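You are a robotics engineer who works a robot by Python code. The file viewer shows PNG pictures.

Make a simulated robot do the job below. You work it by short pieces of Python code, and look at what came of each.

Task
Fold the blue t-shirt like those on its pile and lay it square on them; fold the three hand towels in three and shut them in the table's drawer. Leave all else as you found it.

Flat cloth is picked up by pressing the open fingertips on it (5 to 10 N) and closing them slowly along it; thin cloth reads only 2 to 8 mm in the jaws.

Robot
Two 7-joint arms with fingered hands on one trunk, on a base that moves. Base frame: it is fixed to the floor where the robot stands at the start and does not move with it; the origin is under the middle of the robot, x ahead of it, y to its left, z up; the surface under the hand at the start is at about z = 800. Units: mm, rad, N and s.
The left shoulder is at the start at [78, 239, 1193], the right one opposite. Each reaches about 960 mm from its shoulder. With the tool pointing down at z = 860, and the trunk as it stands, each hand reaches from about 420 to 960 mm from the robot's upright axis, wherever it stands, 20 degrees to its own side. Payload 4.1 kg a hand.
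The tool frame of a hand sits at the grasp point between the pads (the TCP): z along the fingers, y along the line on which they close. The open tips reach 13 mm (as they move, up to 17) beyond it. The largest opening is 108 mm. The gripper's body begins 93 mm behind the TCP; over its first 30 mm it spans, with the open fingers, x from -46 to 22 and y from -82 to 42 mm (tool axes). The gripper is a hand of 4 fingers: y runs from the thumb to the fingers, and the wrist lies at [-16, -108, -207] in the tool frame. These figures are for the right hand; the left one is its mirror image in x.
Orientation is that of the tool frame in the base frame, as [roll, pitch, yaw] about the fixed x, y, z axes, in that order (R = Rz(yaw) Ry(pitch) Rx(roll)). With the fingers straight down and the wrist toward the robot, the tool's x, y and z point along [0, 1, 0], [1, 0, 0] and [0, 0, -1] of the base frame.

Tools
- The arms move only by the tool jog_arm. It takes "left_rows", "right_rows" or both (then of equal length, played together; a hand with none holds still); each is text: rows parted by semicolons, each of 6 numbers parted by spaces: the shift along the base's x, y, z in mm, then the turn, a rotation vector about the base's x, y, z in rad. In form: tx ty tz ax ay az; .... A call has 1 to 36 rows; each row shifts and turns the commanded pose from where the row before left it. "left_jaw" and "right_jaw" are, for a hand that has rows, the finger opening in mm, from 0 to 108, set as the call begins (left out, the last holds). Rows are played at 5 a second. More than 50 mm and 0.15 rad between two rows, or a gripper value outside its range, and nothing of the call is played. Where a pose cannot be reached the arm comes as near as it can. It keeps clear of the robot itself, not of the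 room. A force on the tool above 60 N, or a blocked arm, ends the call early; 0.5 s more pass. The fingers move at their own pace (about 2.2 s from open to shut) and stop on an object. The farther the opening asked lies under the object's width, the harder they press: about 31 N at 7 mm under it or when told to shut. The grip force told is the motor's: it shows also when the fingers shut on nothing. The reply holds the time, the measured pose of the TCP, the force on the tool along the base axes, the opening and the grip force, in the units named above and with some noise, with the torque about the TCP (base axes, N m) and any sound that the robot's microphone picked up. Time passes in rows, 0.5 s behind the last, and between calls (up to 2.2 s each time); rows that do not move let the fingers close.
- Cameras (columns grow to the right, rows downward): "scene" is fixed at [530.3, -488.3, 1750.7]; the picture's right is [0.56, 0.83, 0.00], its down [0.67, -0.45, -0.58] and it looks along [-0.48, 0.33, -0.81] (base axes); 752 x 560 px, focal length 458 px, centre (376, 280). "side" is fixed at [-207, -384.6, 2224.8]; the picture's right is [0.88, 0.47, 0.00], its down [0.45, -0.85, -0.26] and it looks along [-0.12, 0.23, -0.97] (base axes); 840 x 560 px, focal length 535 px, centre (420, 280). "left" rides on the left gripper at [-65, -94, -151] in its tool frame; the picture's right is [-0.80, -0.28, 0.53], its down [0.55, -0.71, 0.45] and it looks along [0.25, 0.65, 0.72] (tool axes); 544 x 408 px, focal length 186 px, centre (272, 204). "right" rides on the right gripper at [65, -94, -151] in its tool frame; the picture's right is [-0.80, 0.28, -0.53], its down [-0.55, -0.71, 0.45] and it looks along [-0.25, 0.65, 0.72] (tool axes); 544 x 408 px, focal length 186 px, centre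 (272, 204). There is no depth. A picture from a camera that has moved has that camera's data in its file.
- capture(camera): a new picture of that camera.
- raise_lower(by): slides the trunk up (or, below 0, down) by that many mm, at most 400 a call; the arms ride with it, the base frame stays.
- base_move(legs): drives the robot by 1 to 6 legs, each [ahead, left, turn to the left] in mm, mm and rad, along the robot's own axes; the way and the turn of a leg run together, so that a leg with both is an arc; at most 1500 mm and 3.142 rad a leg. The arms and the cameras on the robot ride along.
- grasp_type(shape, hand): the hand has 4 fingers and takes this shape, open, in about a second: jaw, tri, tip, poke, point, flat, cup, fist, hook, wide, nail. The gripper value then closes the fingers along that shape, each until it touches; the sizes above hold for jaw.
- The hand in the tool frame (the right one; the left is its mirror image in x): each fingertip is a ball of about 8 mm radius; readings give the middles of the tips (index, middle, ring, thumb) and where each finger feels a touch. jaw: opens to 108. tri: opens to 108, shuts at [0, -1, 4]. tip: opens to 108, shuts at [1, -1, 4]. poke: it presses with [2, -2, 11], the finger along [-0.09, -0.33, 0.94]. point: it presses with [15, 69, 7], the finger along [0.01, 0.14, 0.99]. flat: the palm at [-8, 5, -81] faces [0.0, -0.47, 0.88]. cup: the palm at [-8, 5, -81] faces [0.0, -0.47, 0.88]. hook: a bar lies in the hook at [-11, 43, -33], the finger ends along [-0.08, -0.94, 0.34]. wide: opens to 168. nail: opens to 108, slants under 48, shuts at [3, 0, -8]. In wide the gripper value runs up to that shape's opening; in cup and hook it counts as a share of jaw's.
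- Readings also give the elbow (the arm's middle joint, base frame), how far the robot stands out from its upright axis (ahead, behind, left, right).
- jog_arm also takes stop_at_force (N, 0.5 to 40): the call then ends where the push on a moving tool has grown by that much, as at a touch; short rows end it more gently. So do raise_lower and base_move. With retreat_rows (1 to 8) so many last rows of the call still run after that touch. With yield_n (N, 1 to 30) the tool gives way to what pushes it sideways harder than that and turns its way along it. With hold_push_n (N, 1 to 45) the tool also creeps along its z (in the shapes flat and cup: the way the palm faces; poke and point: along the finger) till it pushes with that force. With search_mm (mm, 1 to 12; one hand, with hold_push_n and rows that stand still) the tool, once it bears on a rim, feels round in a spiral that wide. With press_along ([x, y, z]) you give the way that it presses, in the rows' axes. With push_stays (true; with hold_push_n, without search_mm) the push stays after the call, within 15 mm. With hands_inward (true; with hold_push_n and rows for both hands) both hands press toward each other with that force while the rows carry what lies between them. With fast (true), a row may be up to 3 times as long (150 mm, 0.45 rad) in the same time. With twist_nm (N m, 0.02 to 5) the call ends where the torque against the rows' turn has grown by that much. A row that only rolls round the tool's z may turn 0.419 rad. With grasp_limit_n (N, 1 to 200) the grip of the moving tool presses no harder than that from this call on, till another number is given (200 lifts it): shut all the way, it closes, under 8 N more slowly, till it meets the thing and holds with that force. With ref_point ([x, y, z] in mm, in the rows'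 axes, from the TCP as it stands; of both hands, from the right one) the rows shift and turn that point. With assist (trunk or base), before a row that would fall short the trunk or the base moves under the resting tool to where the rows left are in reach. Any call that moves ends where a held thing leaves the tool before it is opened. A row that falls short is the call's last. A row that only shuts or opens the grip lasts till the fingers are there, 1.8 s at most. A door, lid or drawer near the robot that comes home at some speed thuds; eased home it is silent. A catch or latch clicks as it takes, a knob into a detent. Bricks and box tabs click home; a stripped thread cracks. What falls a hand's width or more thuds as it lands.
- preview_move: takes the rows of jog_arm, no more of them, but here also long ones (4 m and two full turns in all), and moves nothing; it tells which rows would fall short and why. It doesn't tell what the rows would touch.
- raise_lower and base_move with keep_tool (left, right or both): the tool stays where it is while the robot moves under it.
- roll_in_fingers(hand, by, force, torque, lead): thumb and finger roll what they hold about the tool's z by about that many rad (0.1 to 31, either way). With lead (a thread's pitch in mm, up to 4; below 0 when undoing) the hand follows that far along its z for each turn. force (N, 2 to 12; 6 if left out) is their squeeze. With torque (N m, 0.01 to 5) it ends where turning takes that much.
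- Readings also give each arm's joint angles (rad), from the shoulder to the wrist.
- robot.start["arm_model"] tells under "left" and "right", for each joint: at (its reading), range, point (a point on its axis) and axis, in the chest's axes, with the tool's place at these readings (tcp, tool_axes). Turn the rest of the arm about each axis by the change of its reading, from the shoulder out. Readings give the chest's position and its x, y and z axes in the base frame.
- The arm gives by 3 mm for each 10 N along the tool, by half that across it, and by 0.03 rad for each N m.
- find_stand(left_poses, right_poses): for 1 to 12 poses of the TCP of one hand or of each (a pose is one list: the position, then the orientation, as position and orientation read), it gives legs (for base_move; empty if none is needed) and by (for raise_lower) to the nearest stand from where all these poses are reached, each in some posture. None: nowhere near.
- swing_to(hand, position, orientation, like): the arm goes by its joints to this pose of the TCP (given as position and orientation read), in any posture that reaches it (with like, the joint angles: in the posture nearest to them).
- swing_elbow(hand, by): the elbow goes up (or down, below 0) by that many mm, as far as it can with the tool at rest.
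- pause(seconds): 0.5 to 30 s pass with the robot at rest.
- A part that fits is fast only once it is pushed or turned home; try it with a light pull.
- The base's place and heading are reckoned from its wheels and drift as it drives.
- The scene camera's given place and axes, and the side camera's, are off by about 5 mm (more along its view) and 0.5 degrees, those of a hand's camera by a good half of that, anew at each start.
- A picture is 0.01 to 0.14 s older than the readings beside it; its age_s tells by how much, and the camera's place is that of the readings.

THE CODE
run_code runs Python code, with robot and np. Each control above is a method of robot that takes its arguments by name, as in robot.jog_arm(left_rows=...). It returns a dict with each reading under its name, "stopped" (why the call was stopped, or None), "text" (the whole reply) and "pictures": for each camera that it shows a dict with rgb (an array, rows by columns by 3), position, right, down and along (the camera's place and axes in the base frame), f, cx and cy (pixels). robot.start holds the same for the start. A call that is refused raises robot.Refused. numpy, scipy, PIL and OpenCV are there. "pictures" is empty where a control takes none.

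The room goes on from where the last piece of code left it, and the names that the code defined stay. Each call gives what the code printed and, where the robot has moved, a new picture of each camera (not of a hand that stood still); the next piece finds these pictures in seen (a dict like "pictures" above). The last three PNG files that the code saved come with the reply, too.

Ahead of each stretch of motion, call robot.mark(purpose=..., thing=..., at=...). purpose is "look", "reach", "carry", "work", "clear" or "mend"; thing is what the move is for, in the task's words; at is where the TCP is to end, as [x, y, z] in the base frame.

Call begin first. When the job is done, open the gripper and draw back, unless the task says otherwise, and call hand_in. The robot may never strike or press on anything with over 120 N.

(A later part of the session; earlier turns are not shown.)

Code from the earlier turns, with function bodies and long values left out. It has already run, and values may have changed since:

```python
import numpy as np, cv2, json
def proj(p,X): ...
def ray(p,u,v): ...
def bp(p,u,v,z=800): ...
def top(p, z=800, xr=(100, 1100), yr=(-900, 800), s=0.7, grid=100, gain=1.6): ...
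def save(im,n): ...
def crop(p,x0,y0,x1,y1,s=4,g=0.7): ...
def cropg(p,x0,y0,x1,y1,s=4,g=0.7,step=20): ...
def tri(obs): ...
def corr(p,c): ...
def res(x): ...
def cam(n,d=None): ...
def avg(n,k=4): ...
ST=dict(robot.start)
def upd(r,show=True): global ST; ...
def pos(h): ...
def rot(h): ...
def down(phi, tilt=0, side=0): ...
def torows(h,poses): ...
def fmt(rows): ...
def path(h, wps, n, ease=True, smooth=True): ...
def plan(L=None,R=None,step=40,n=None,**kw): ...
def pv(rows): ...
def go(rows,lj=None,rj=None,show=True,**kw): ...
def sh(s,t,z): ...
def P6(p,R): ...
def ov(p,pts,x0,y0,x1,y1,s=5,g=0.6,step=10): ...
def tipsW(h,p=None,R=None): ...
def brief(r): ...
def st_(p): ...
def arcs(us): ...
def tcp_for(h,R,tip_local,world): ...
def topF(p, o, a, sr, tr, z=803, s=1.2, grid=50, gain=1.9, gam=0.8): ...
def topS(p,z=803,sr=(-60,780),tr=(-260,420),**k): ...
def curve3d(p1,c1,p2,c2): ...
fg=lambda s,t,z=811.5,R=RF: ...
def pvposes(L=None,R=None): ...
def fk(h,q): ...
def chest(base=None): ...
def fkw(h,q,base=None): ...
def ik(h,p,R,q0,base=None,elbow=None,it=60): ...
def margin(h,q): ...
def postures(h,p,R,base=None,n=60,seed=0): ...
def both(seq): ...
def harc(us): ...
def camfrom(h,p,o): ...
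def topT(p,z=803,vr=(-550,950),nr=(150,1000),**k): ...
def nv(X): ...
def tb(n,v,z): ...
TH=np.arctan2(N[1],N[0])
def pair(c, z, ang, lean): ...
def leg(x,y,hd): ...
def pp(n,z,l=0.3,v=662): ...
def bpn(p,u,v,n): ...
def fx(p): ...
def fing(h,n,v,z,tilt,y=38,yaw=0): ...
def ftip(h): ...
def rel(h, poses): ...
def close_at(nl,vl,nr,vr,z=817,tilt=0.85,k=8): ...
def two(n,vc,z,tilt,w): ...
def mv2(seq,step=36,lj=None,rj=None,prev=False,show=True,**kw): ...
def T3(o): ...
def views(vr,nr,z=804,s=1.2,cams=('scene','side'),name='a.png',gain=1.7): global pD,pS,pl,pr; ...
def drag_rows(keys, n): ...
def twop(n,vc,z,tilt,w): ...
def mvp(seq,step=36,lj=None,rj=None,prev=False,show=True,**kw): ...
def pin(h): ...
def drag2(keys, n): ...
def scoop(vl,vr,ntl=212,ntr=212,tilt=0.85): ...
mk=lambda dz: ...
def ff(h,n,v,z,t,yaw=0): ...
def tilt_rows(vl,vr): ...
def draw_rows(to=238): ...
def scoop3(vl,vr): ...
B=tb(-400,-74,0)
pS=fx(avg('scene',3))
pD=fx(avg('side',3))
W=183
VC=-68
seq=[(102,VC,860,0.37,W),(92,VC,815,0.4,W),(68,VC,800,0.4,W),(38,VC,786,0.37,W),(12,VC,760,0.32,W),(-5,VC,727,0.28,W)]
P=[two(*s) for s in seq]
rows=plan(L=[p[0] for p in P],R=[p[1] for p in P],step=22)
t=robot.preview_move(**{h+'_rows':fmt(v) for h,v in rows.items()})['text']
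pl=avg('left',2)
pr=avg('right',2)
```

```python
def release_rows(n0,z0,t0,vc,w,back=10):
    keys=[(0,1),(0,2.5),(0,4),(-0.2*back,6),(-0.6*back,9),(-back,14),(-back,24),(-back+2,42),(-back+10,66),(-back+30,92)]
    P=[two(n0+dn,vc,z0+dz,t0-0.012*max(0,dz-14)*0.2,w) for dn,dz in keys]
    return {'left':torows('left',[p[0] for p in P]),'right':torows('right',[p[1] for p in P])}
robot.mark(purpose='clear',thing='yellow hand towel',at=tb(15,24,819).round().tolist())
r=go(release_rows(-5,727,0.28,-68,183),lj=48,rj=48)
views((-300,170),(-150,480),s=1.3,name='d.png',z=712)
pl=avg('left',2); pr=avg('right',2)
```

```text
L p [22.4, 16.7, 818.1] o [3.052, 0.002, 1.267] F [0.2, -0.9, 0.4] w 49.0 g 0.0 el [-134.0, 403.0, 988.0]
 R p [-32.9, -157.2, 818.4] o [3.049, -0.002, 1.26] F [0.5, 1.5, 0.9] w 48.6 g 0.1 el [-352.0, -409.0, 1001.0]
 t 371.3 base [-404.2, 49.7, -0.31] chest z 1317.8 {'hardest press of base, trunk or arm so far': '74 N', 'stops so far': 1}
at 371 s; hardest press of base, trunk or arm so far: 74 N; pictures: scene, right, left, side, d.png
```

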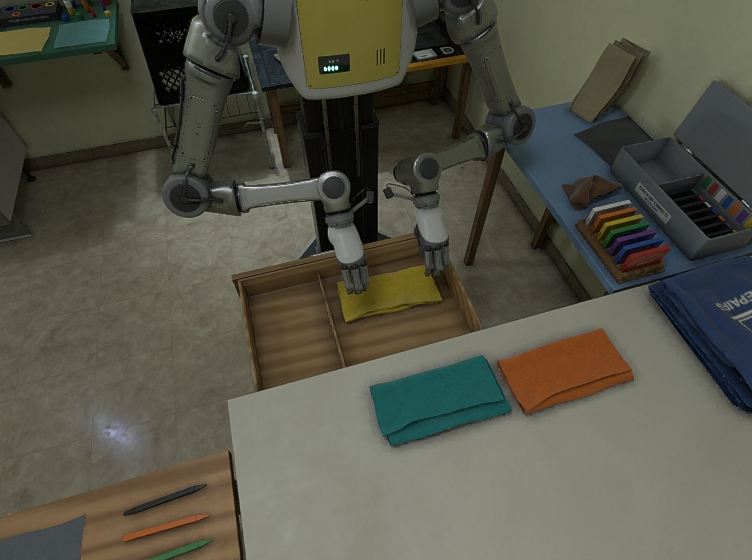

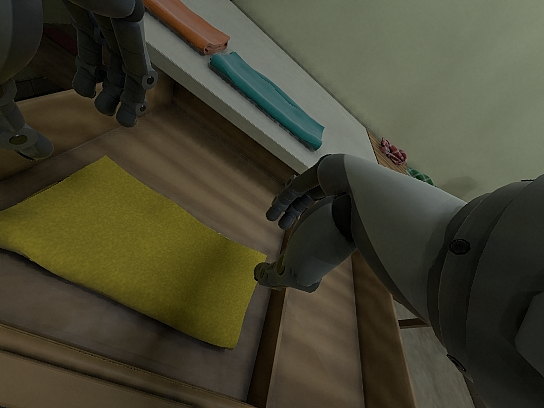

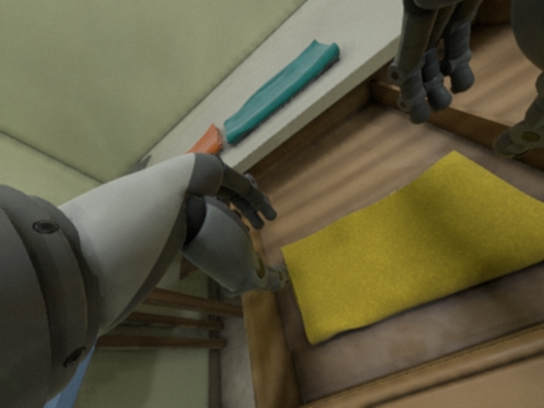

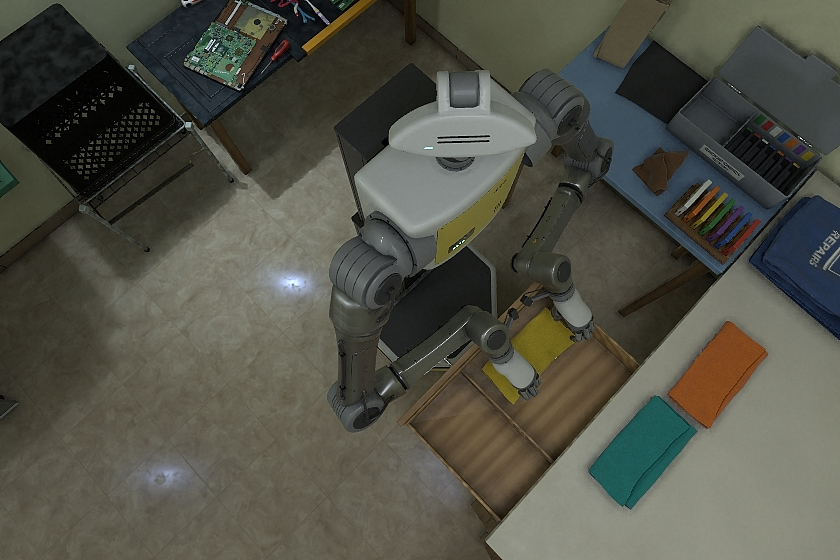

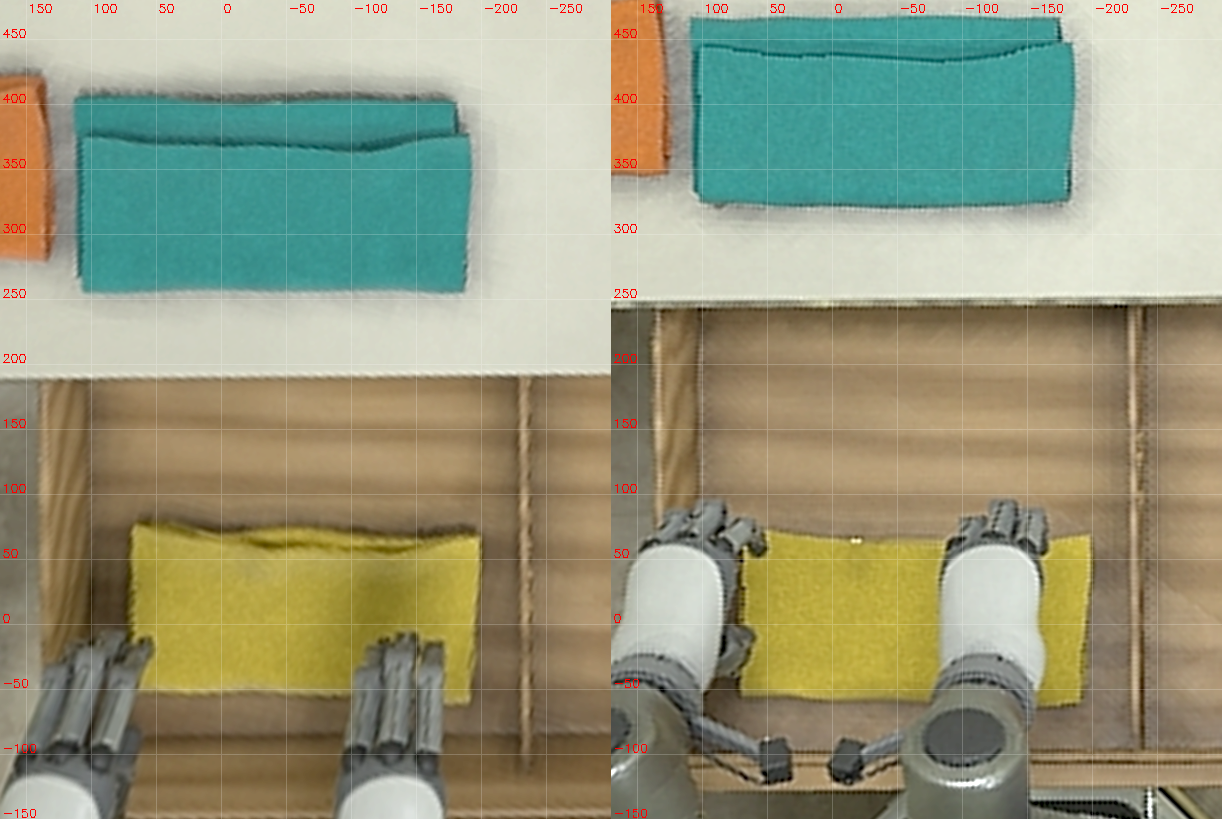

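```python
VL,VR=23,-163; NF=332
robot.mark(purpose='reach',thing='teal hand towel, folded',at=ff('left',NF,VL,818,-0.15)[0].round().tolist())
L=[(tb(130,VL,868),down(TH,tilt=0.0)),ff('left',NF-25,VL,860,-0.15),ff('left',NF,VL,832,-0.15)]
R=[(tb(130,VR,868),down(TH,tilt=0.0)),ff('right',NF-25,VR,860,-0.15),ff('right',NF,VR,832,-0.15)]
rows=plan(L=L,R=R,step=44)
t=robot.preview_move(**{h+'_rows':fmt(v) for h,v in rows.items()})['text']; assert t.startswith('every')
r=go(rows)
pl=avg('left',2); pr=avg('right',2)
save(np.hstack([topT(pl,z=813,vr=(-260,120),nr=(220,480),s=2,gain=1.6),topT(pr,z=813,vr=(-260,120),nr=(220,480),s=2,gain=2.2)]),'c.png')
```

```text
L p [294.2, -69.2, 840.2] o [-2.995, -0.002, 1.263] F [-1.5, -2.1, 0.1] w 49.0 g 0.0 el [38.0, 257.0, 1072.0]
 R p [236.3, -246.6, 840.5] o [-2.988, 0.003, 1.266] F [0.2, 0.6, 0.7] w 48.6 g 0.0 el [-151.0, -384.0, 1090.0]
 t 374.2 base [-404.1, 49.7, -0.31] chest z 1318.1 {'hardest press of base, trunk or arm so far': '74 N', 'stops so far': 1}
at 374 s; hardest press of base, trunk or arm so far: 74 N; pictures: scene, right, left, side, c.png
```

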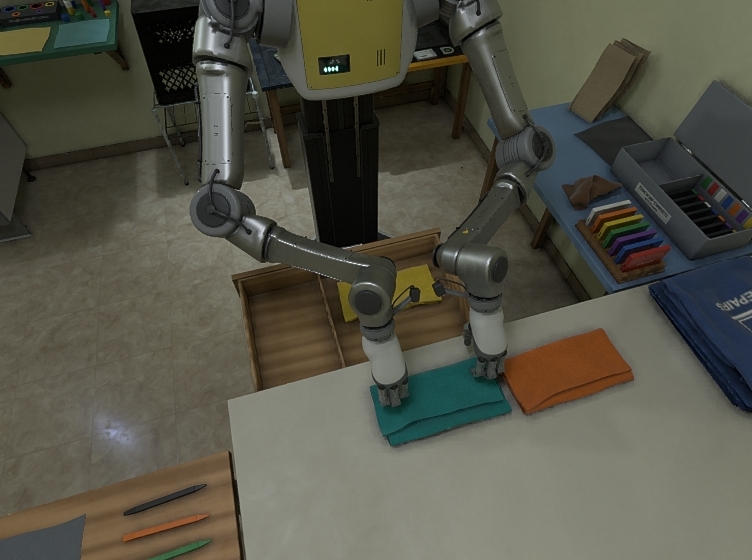

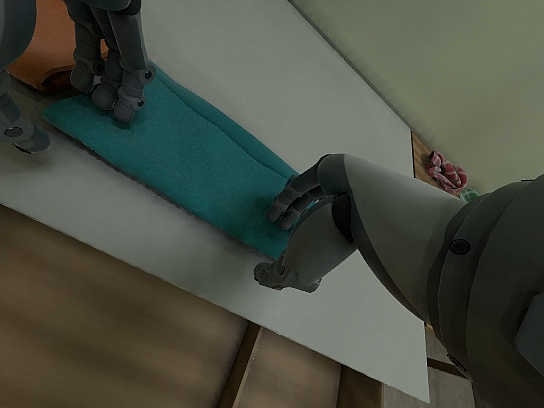

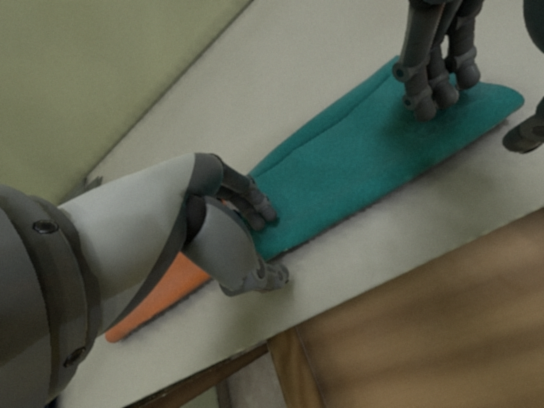

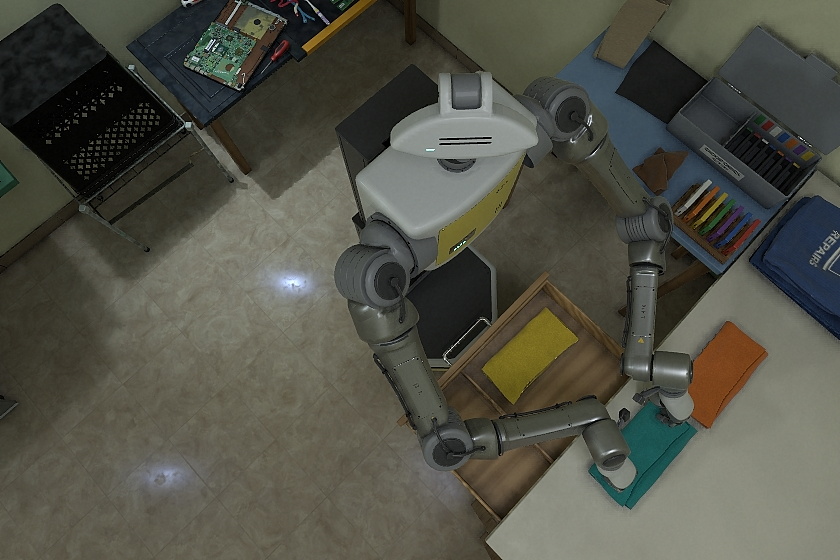

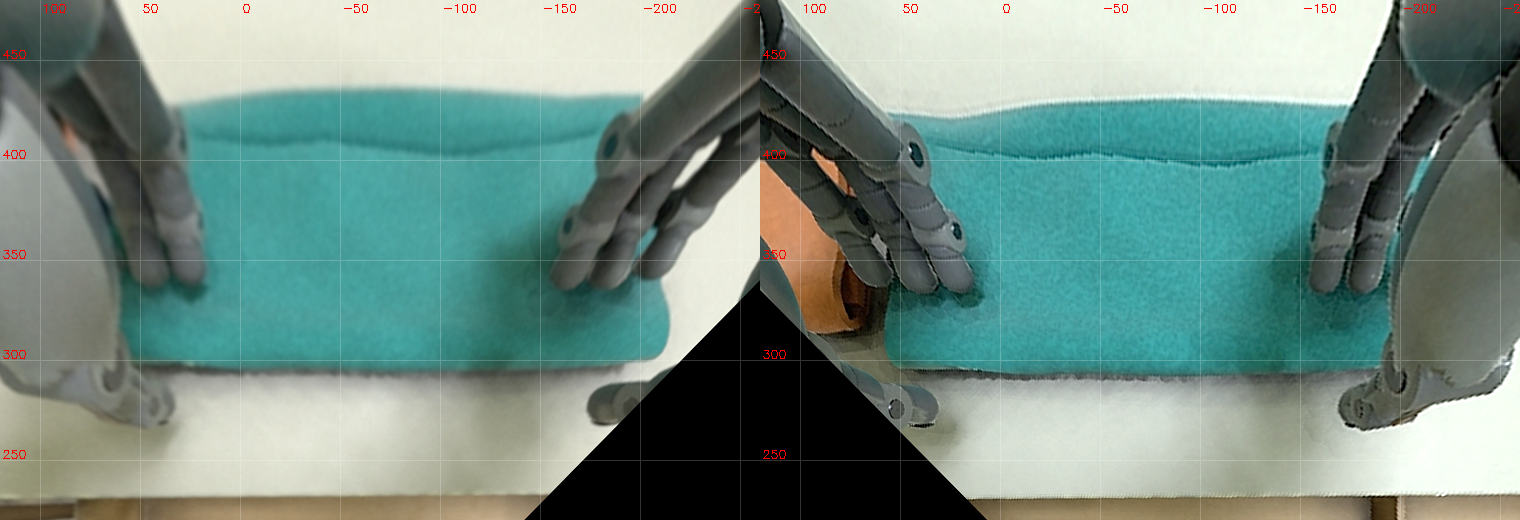

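```python
VL,VR=19,-167; NF=331
rows=plan(L=[ff('left',NF,VL,812,-0.15)],R=[ff('right',NF,VR,812,-0.15)],n=5,ease=False)
r=go(rows,stop_at_force=5)
print(ftip('left'),ftip('right'))
assert all(815<=ftip(h)[2]<=820 for h in('left','right'))
robot.mark(purpose='carry',thing='teal hand towel, folded: draw it to the edge',at=ff('left',238,VL,818,-0.15)[0].round().tolist())
r=go(draw_rows())
print(ftip('left'),ftip('right'))
robot.mark(purpose='reach',thing='teal hand towel, folded: its near fold',at=tb(226,VL,817).round().tolist())
r=go(tilt_rows(VL,VR))
pl=avg('left',2); pr=avg('right',2)
save(np.hstack([cropg(pl,150,120,420,330,3),cropg(pr,124,120,394,330,3,g=0.55)]),'c.png')
views((-260,120),(150,400),s=2,name='d.png',z=810)
```

```text
STOPPED: stopped in row 5 (left hand): the force on the tool changed by as much as was asked; the commanded pose now lies on the row's line, as far along as th
 L p [293.2, -73.0, 826.4] o [-3.0, 0.0, 1.264] F [2.1, 1.4, 4.1] w 47.3 g 0.0 el [33.0, 251.0, 1067.0]
 R p [235.5, -248.5, 826.7] o [-2.997, 0.002, 1.271] F [-0.3, 0.8, 2.7] w 46.6 g 0.0 el [-155.0, -380.0, 1084.0]
 t 375.9 base [-404.2, 49.7, -0.31] chest z 1318.1 {'hardest press of base, trunk or arm so far': '74 N', 'stops so far': 1}
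[332.  20. 817.] [ 330. -166.  817.]
 L p [203.2, -44.2, 826.7] o [-3.0, 0.0, 1.264] F [2.3, 0.7, 3.3] w 49.0 g 0.0 el [-4.0, 307.0, 1036.0]
 R p [148.2, -221.4, 826.9] o [-3.0, 0.0, 1.262] F [0.1, 0.3, 3.3] w 47.3 g 0.0 el [-212.0, -407.0, 1057.0]
 t 377.6 base [-404.1, 49.7, -0.31] chest z 1318.5 {'hardest press of base, trunk or arm so far': '74 N', 'stops so far': 1}
[237.  20. 818.] [ 239. -166.  818.]
 L p [222.1, -51.1, 809.6] o [2.3, -0.006, 1.258] F [1.4, 0.9, 0.8] w 48.3 g 0.0 el [-94.0, 330.0, 981.0]
 R p [165.6, -227.9, 809.3] o [2.302, 0.004, 1.26] F [-1.3, 2.3, -1.4] w 46.6 g 0.0 el [-294.0, -370.0, 993.0]
 t 380.3 base [-404.2, 49.7, -0.31] chest z 1318.5 {'hardest press of base, trunk or arm so far': '74 N', 'stops so far': 1}
at 380 s; hardest press of base, trunk or arm so far: 74 N; pictures: scene, right, left, side, c.png, d.png
```

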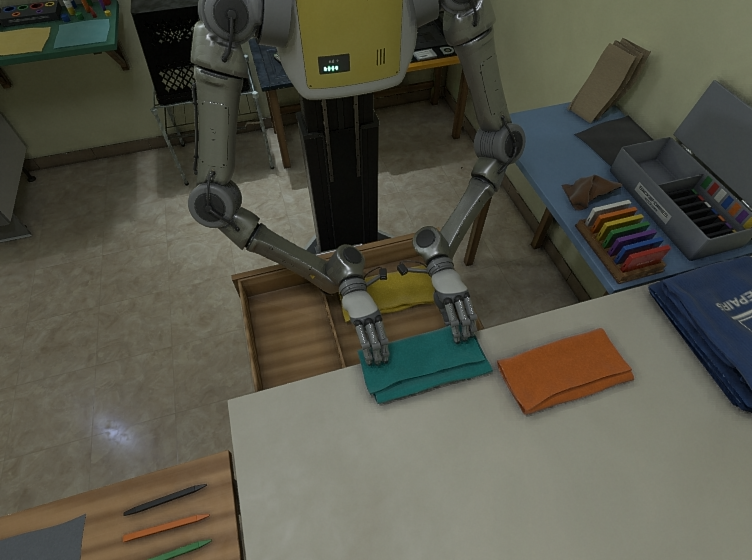

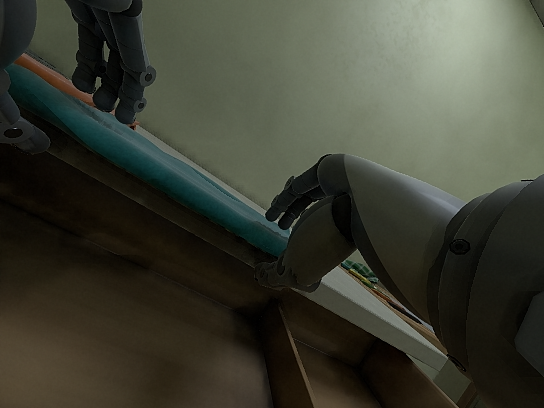

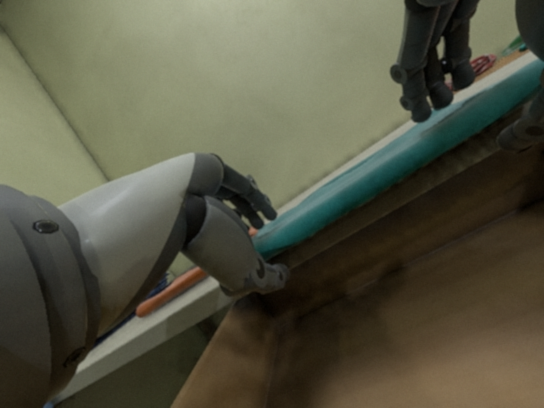

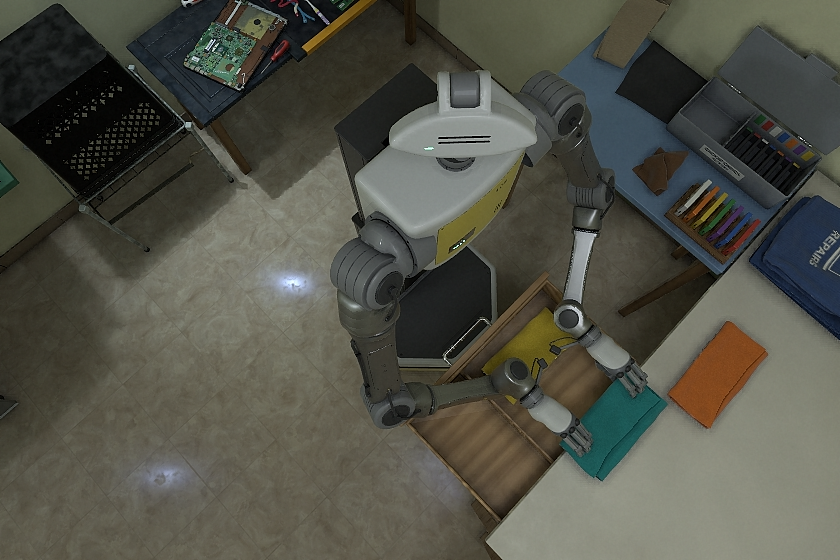

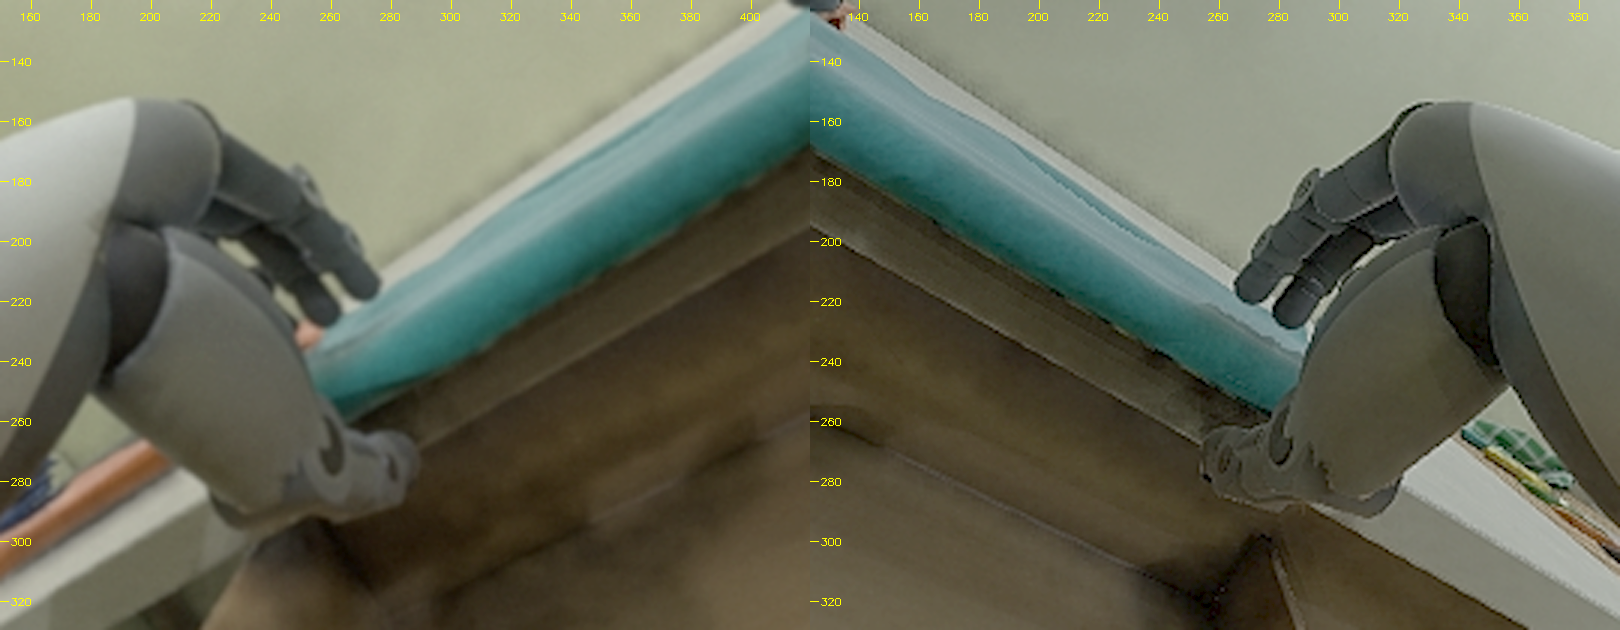

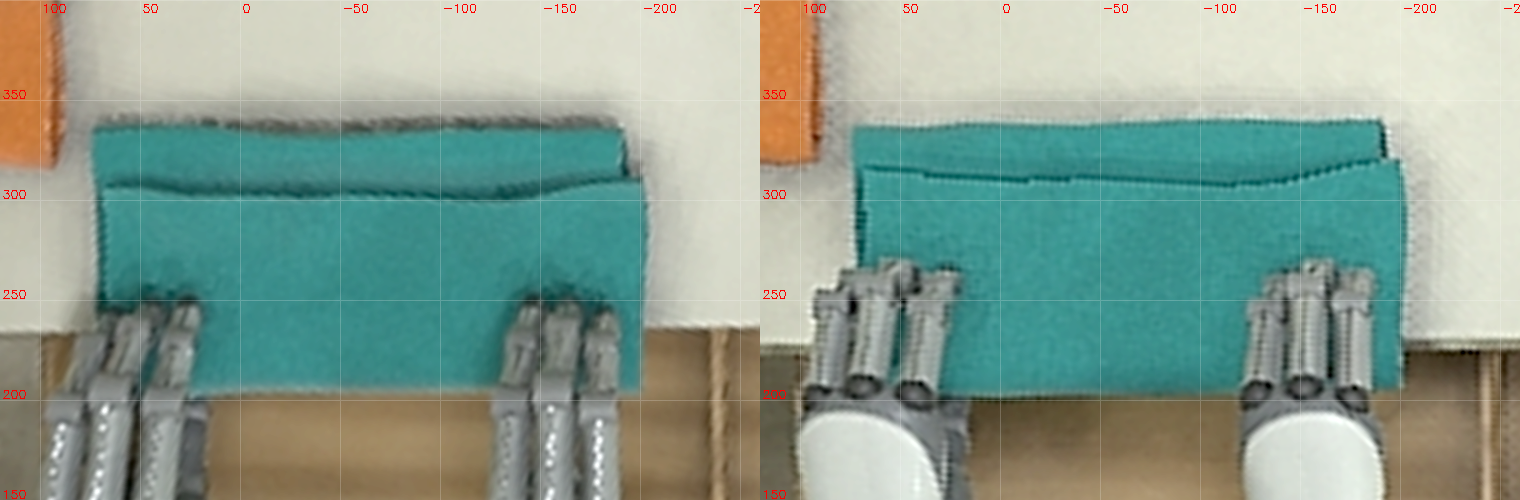

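```python
r=go(scoop3(VL,VR),lj=0,rj=0)
print(nv(pos('left')),nv(pos('right')),ST['left_fingertips'],ST['right_fingertips'])
pl=avg('left',2); pr=avg('right',2)
save(np.vstack([np.hstack([cropg(pl,200,160,360,290,4),cropg(pr,184,160,344,290,4,g=0.5)]),np.hstack([cropg(pr,0,40,160,170,4,g=0.5),cropg(pl,384,40,544,170,4)])]),'c.png')
ok=all(abs(ST[h+'_fingertips'][0][1])<14 and abs(ST[h+'_fingertips'][1][1])<14 for h in('left','right'))
if ok:
    W=183; VC=-72
    seq=[(230,-73,850,0.72,184),(224,-72,888,0.55,W),(205,-71,914,0.42,W),(184,-70,912,0.38,W)]
    P=[two(*s) for s in seq]; rows=plan(L=[p[0] for p in P],R=[p[1] for p in P],step=26)
    t=robot.preview_move(**{h+'_rows':fmt(v) for h,v in rows.items()})['text']; assert t.startswith('every')
    robot.mark(purpose='carry',thing='teal hand towel, folded: into the drawer',at=tb(132,22,727).round().tolist())
    r=go(rows)
    pS=fx(avg('scene',3)); pD=fx(avg('side',3))
    save(np.hstack([cropg(pS,330,250,530,410,4),cropg(pD,510,310,710,470,4)]),'d.png')
```

```text
L p [220.6, -51.1, 818.2] o [2.288, -0.001, 1.256] F [1.3, 0.3, 8.2] w 0.3 g 30.6 el [-95.0, 332.0, 981.0]
 R p [164.0, -228.2, 817.4] o [2.286, -0.003, 1.261] F [-2.3, 1.6, 5.4] w 0.0 g 31.1 el [-297.0, -372.0, 993.0]
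 t 383.0 base [-404.2, 49.7, -0.31] chest z 1318.6 {'left_mean force': [2.14, 0.2, 6.61], 'right_mean force': [-2.33, 1.57, 3.58], 'hardest press of base, trunk or arm so far': '74 N', 'stops so far': 1}
[226.  18. 818.] [ 226. -168.  817.] [[-9.9, 2.7, 3.9], [13.6, 4.7, 5.5], [27.4, 0.9, 0.9], [0.0, -16.3, 1.9]] [[9.3, 3.9, 4.9], [-6.0, 6.2, 4.9], [-27.0, 1.4, 0.9], [-0.3, -14.2, 3.9]]
 L p [182.5, -34.9, 909.6] o [2.761, 0.003, 1.266] F [1.7, -0.8, -0.5] w 0.0 g 31.1 el [-75.0, 352.0, 997.0]
 R p [126.4, -210.1, 911.0] o [2.766, -0.003, 1.265] F [-0.6, 1.3, 0.0] w 0.0 g 30.9 el [-286.0, -406.0, 1017.0]
 t 385.8 base [-404.1, 49.7, -0.31] chest z 1318.4 {'hardest press of base, trunk or arm so far': '74 N', 'stops so far': 1}
at 386 s; hardest press of base, trunk or arm so far: 74 N; pictures: scene, right, left, side, c.png, d.png
```

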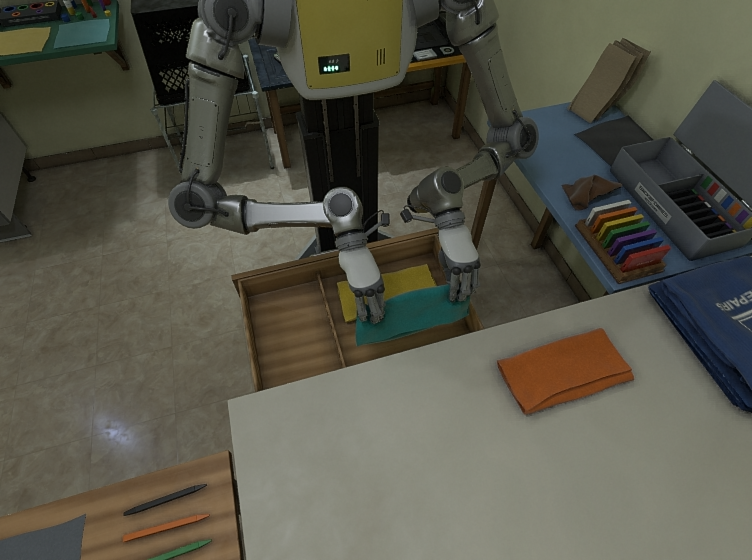

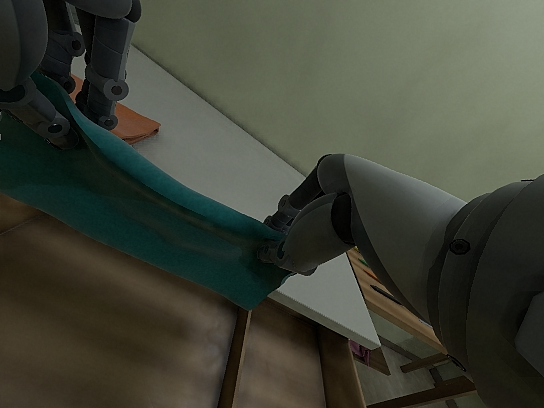

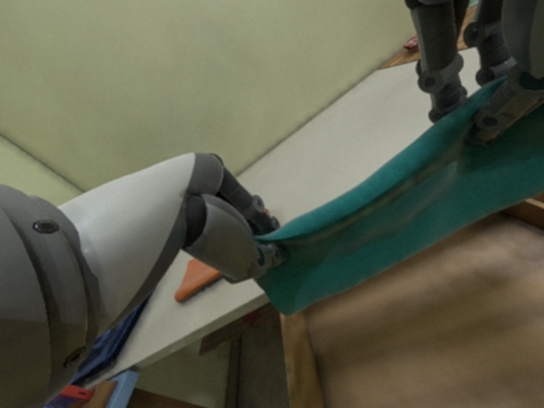

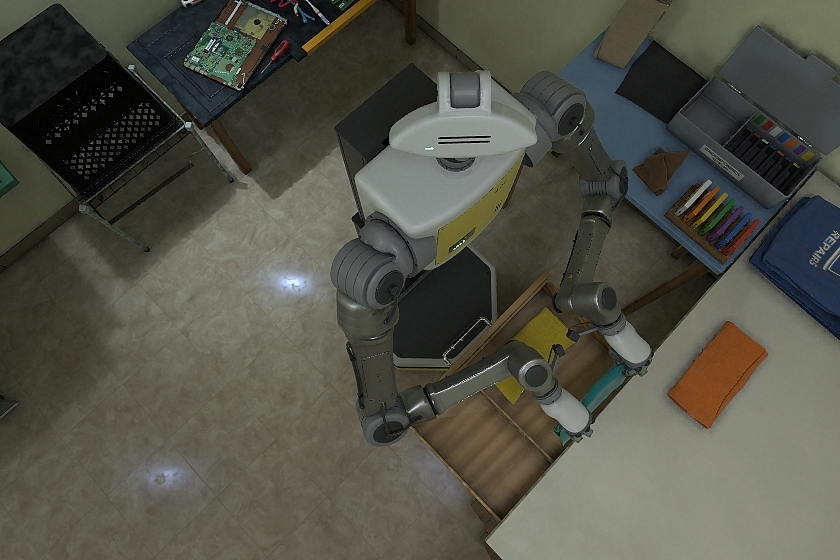

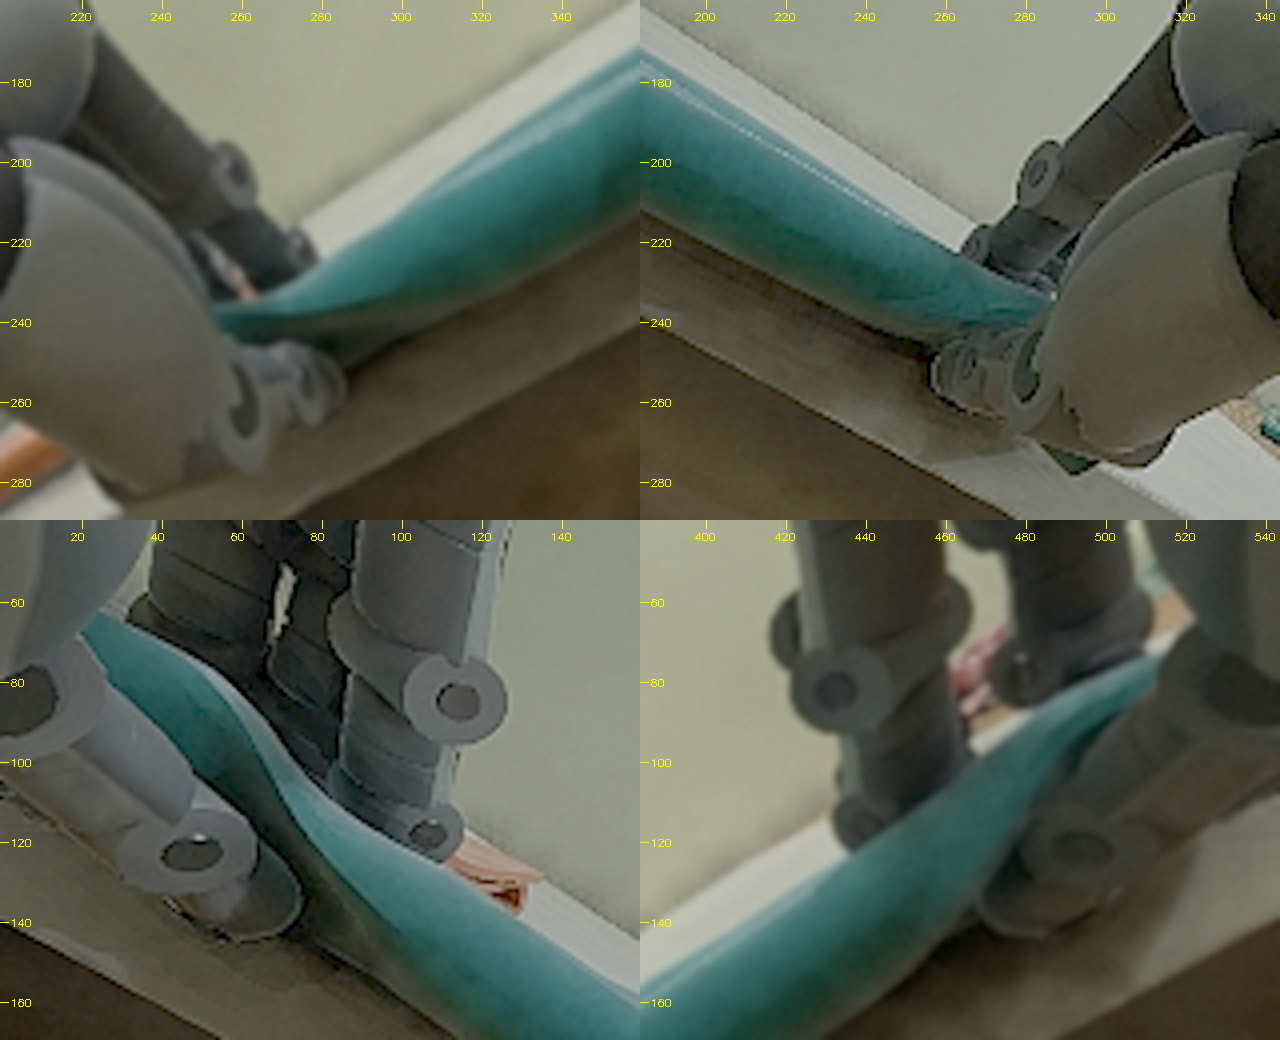

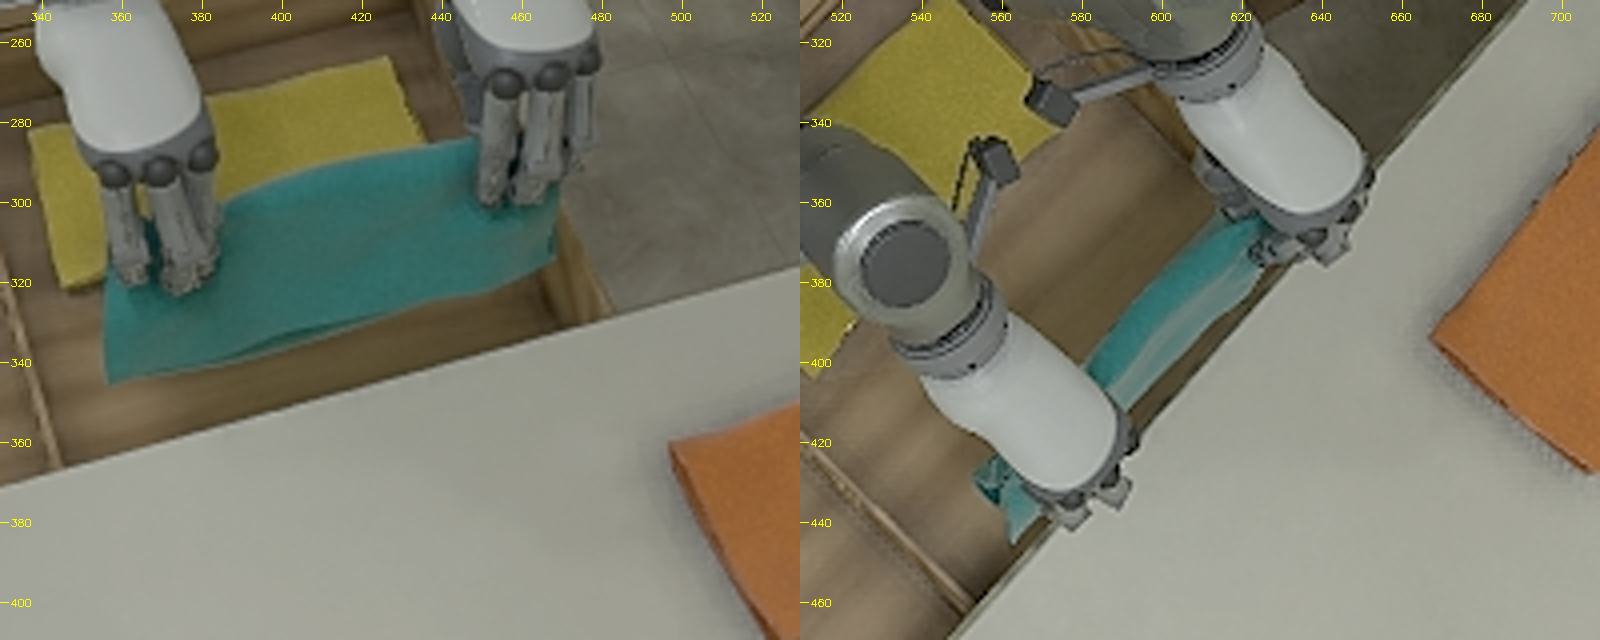

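```python
W=183; VC=-69
seq=[(186,VC,862,0.39,W),(196,VC,832,0.41,W),(207,VC,814,0.43,W),(188,VC,803,0.45,W),(166,VC,792,0.45,W),(145,VC,762,0.42,W),(132,VC,728,0.38,W)]
P=[two(*s) for s in seq]; rows=plan(L=[p[0] for p in P],R=[p[1] for p in P],step=19)
t=robot.preview_move(**{h+'_rows':fmt(v) for h,v in rows.items()})['text']; print(len(rows['left'])); assert t.startswith('every')
r=go(rows)
print(nv(pos('left')),nv(pos('right')))
views((-300,170),(-120,280),s=1.6,name='d.png',z=712)
pl=avg('left',2); pr=avg('right',2)
```

```text
15
 L p [131.7, -17.9, 728.1] o [2.766, 0.0, 1.265] F [1.1, 1.8, 0.4] w 0.0 g 31.1 el [-150.0, 353.0, 965.0]
 R p [77.2, -192.7, 727.3] o [2.758, 0.0, 1.262] F [0.1, 1.6, 1.5] w 0.0 g 31.2 el [-341.0, -362.0, 977.0]
 t 390.1 base [-404.2, 49.7, -0.31] chest z 1318.5 {'hardest press of base, trunk or arm so far': '74 N', 'stops so far': 1}
[131.  23. 728.] [ 132. -160.  727.]
at 390 s; hardest press of base, trunk or arm so far: 74 N; pictures: scene, right, left, side, d.png
```

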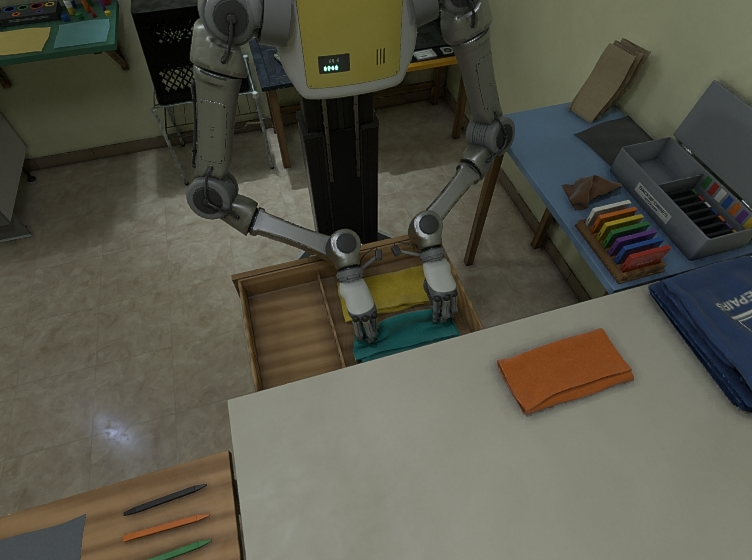

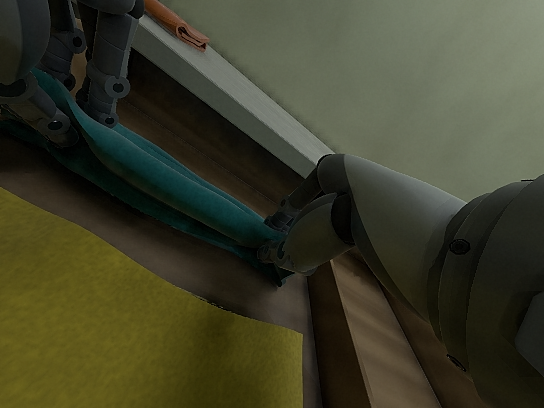

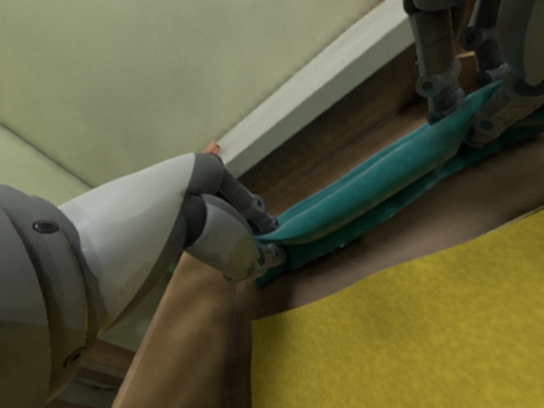

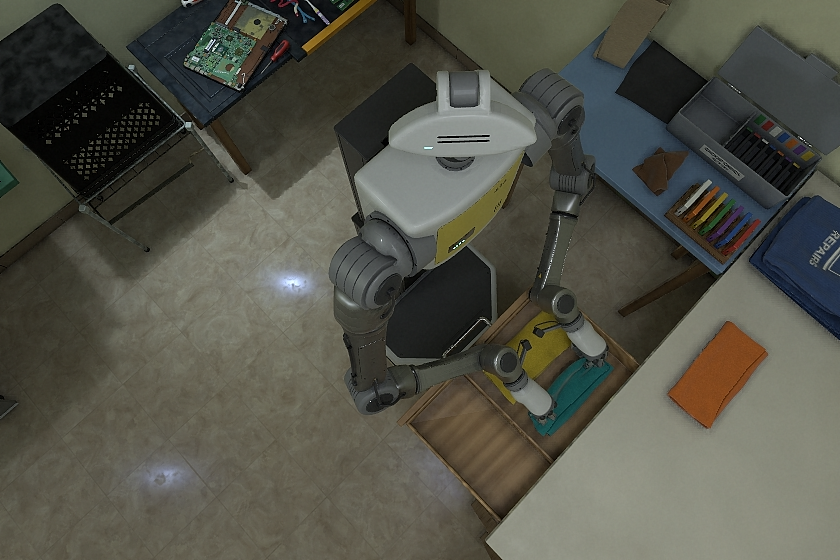

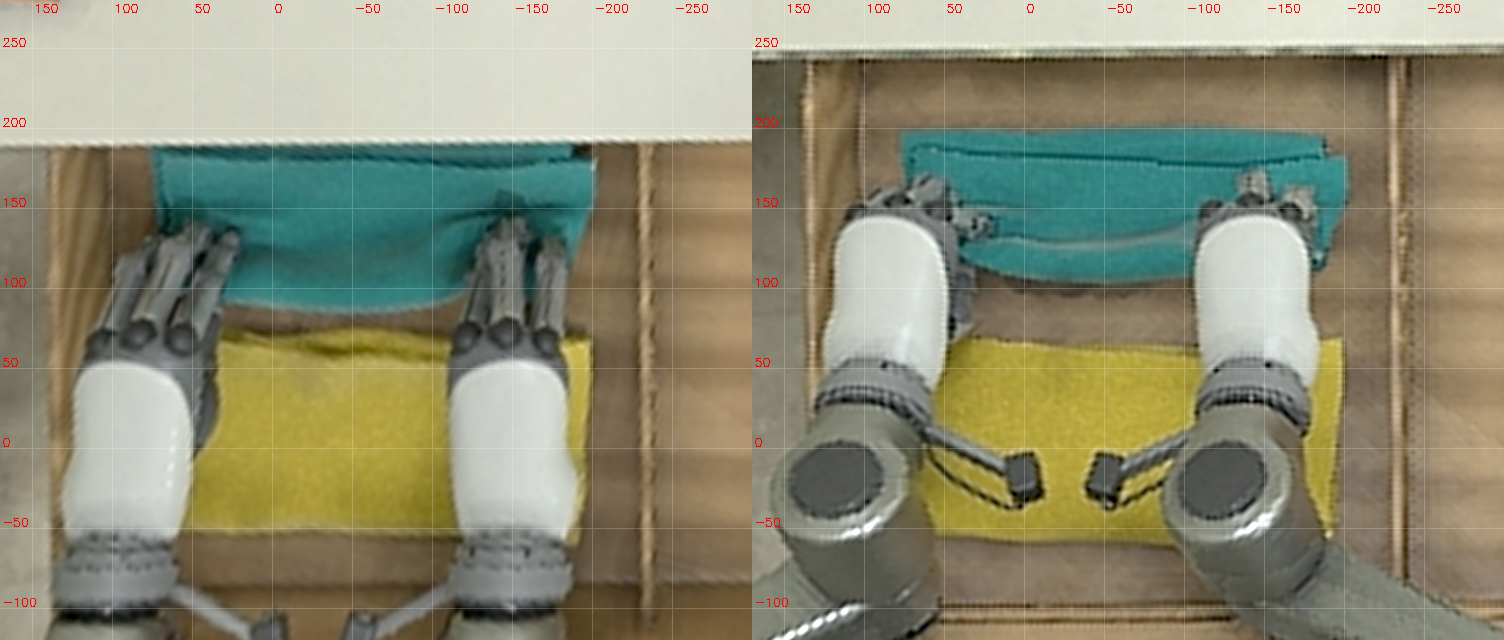

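```python
keys=[(126,729,.38),(120,730,.38),(118,732,.38),(117,734,.38),(115,737,.38),(112,742,.37),(110,752,.35),(110,770,.3),(114,794,.24),(124,820,.17)]
P=[two(n,-69,z,t,183) for n,z,t in keys]
rows={'left':torows('left',[p[0] for p in P]),'right':torows('right',[p[1] for p in P])}
robot.mark(purpose='clear',thing='teal hand towel',at=P[-1][0][0].round().tolist())
r=go(rows,lj=48,rj=48)
views((-300,170),(-120,280),s=1.6,name='d.png',z=712)
pl=avg('left',2); pr=avg('right',2)
save(np.hstack([topT(pl,z=713,vr=(-280,140),nr=(-20,300),s=1.8,gain=2.2),topT(pr,z=713,vr=(-280,140),nr=(-20,300),s=1.8,gain=3)]),'c.png')
```

```text
L p [125.0, -16.4, 820.1] o [2.972, -0.005, 1.263] F [1.2, 0.4, 0.3] w 47.9 g 0.1 el [-110.0, 361.0, 982.0]
 R p [68.4, -190.4, 820.6] o [2.978, 0.0, 1.262] F [0.2, 1.5, 0.4] w 48.6 g 0.0 el [-318.0, -392.0, 997.0]
 t 392.7 base [-404.2, 49.7, -0.31] chest z 1318.0 {'hardest press of base, trunk or arm so far': '74 N', 'stops so far': 1}
at 393 s; hardest press of base, trunk or arm so far: 74 N; pictures: scene, right, left, side, d.png, c.png
```

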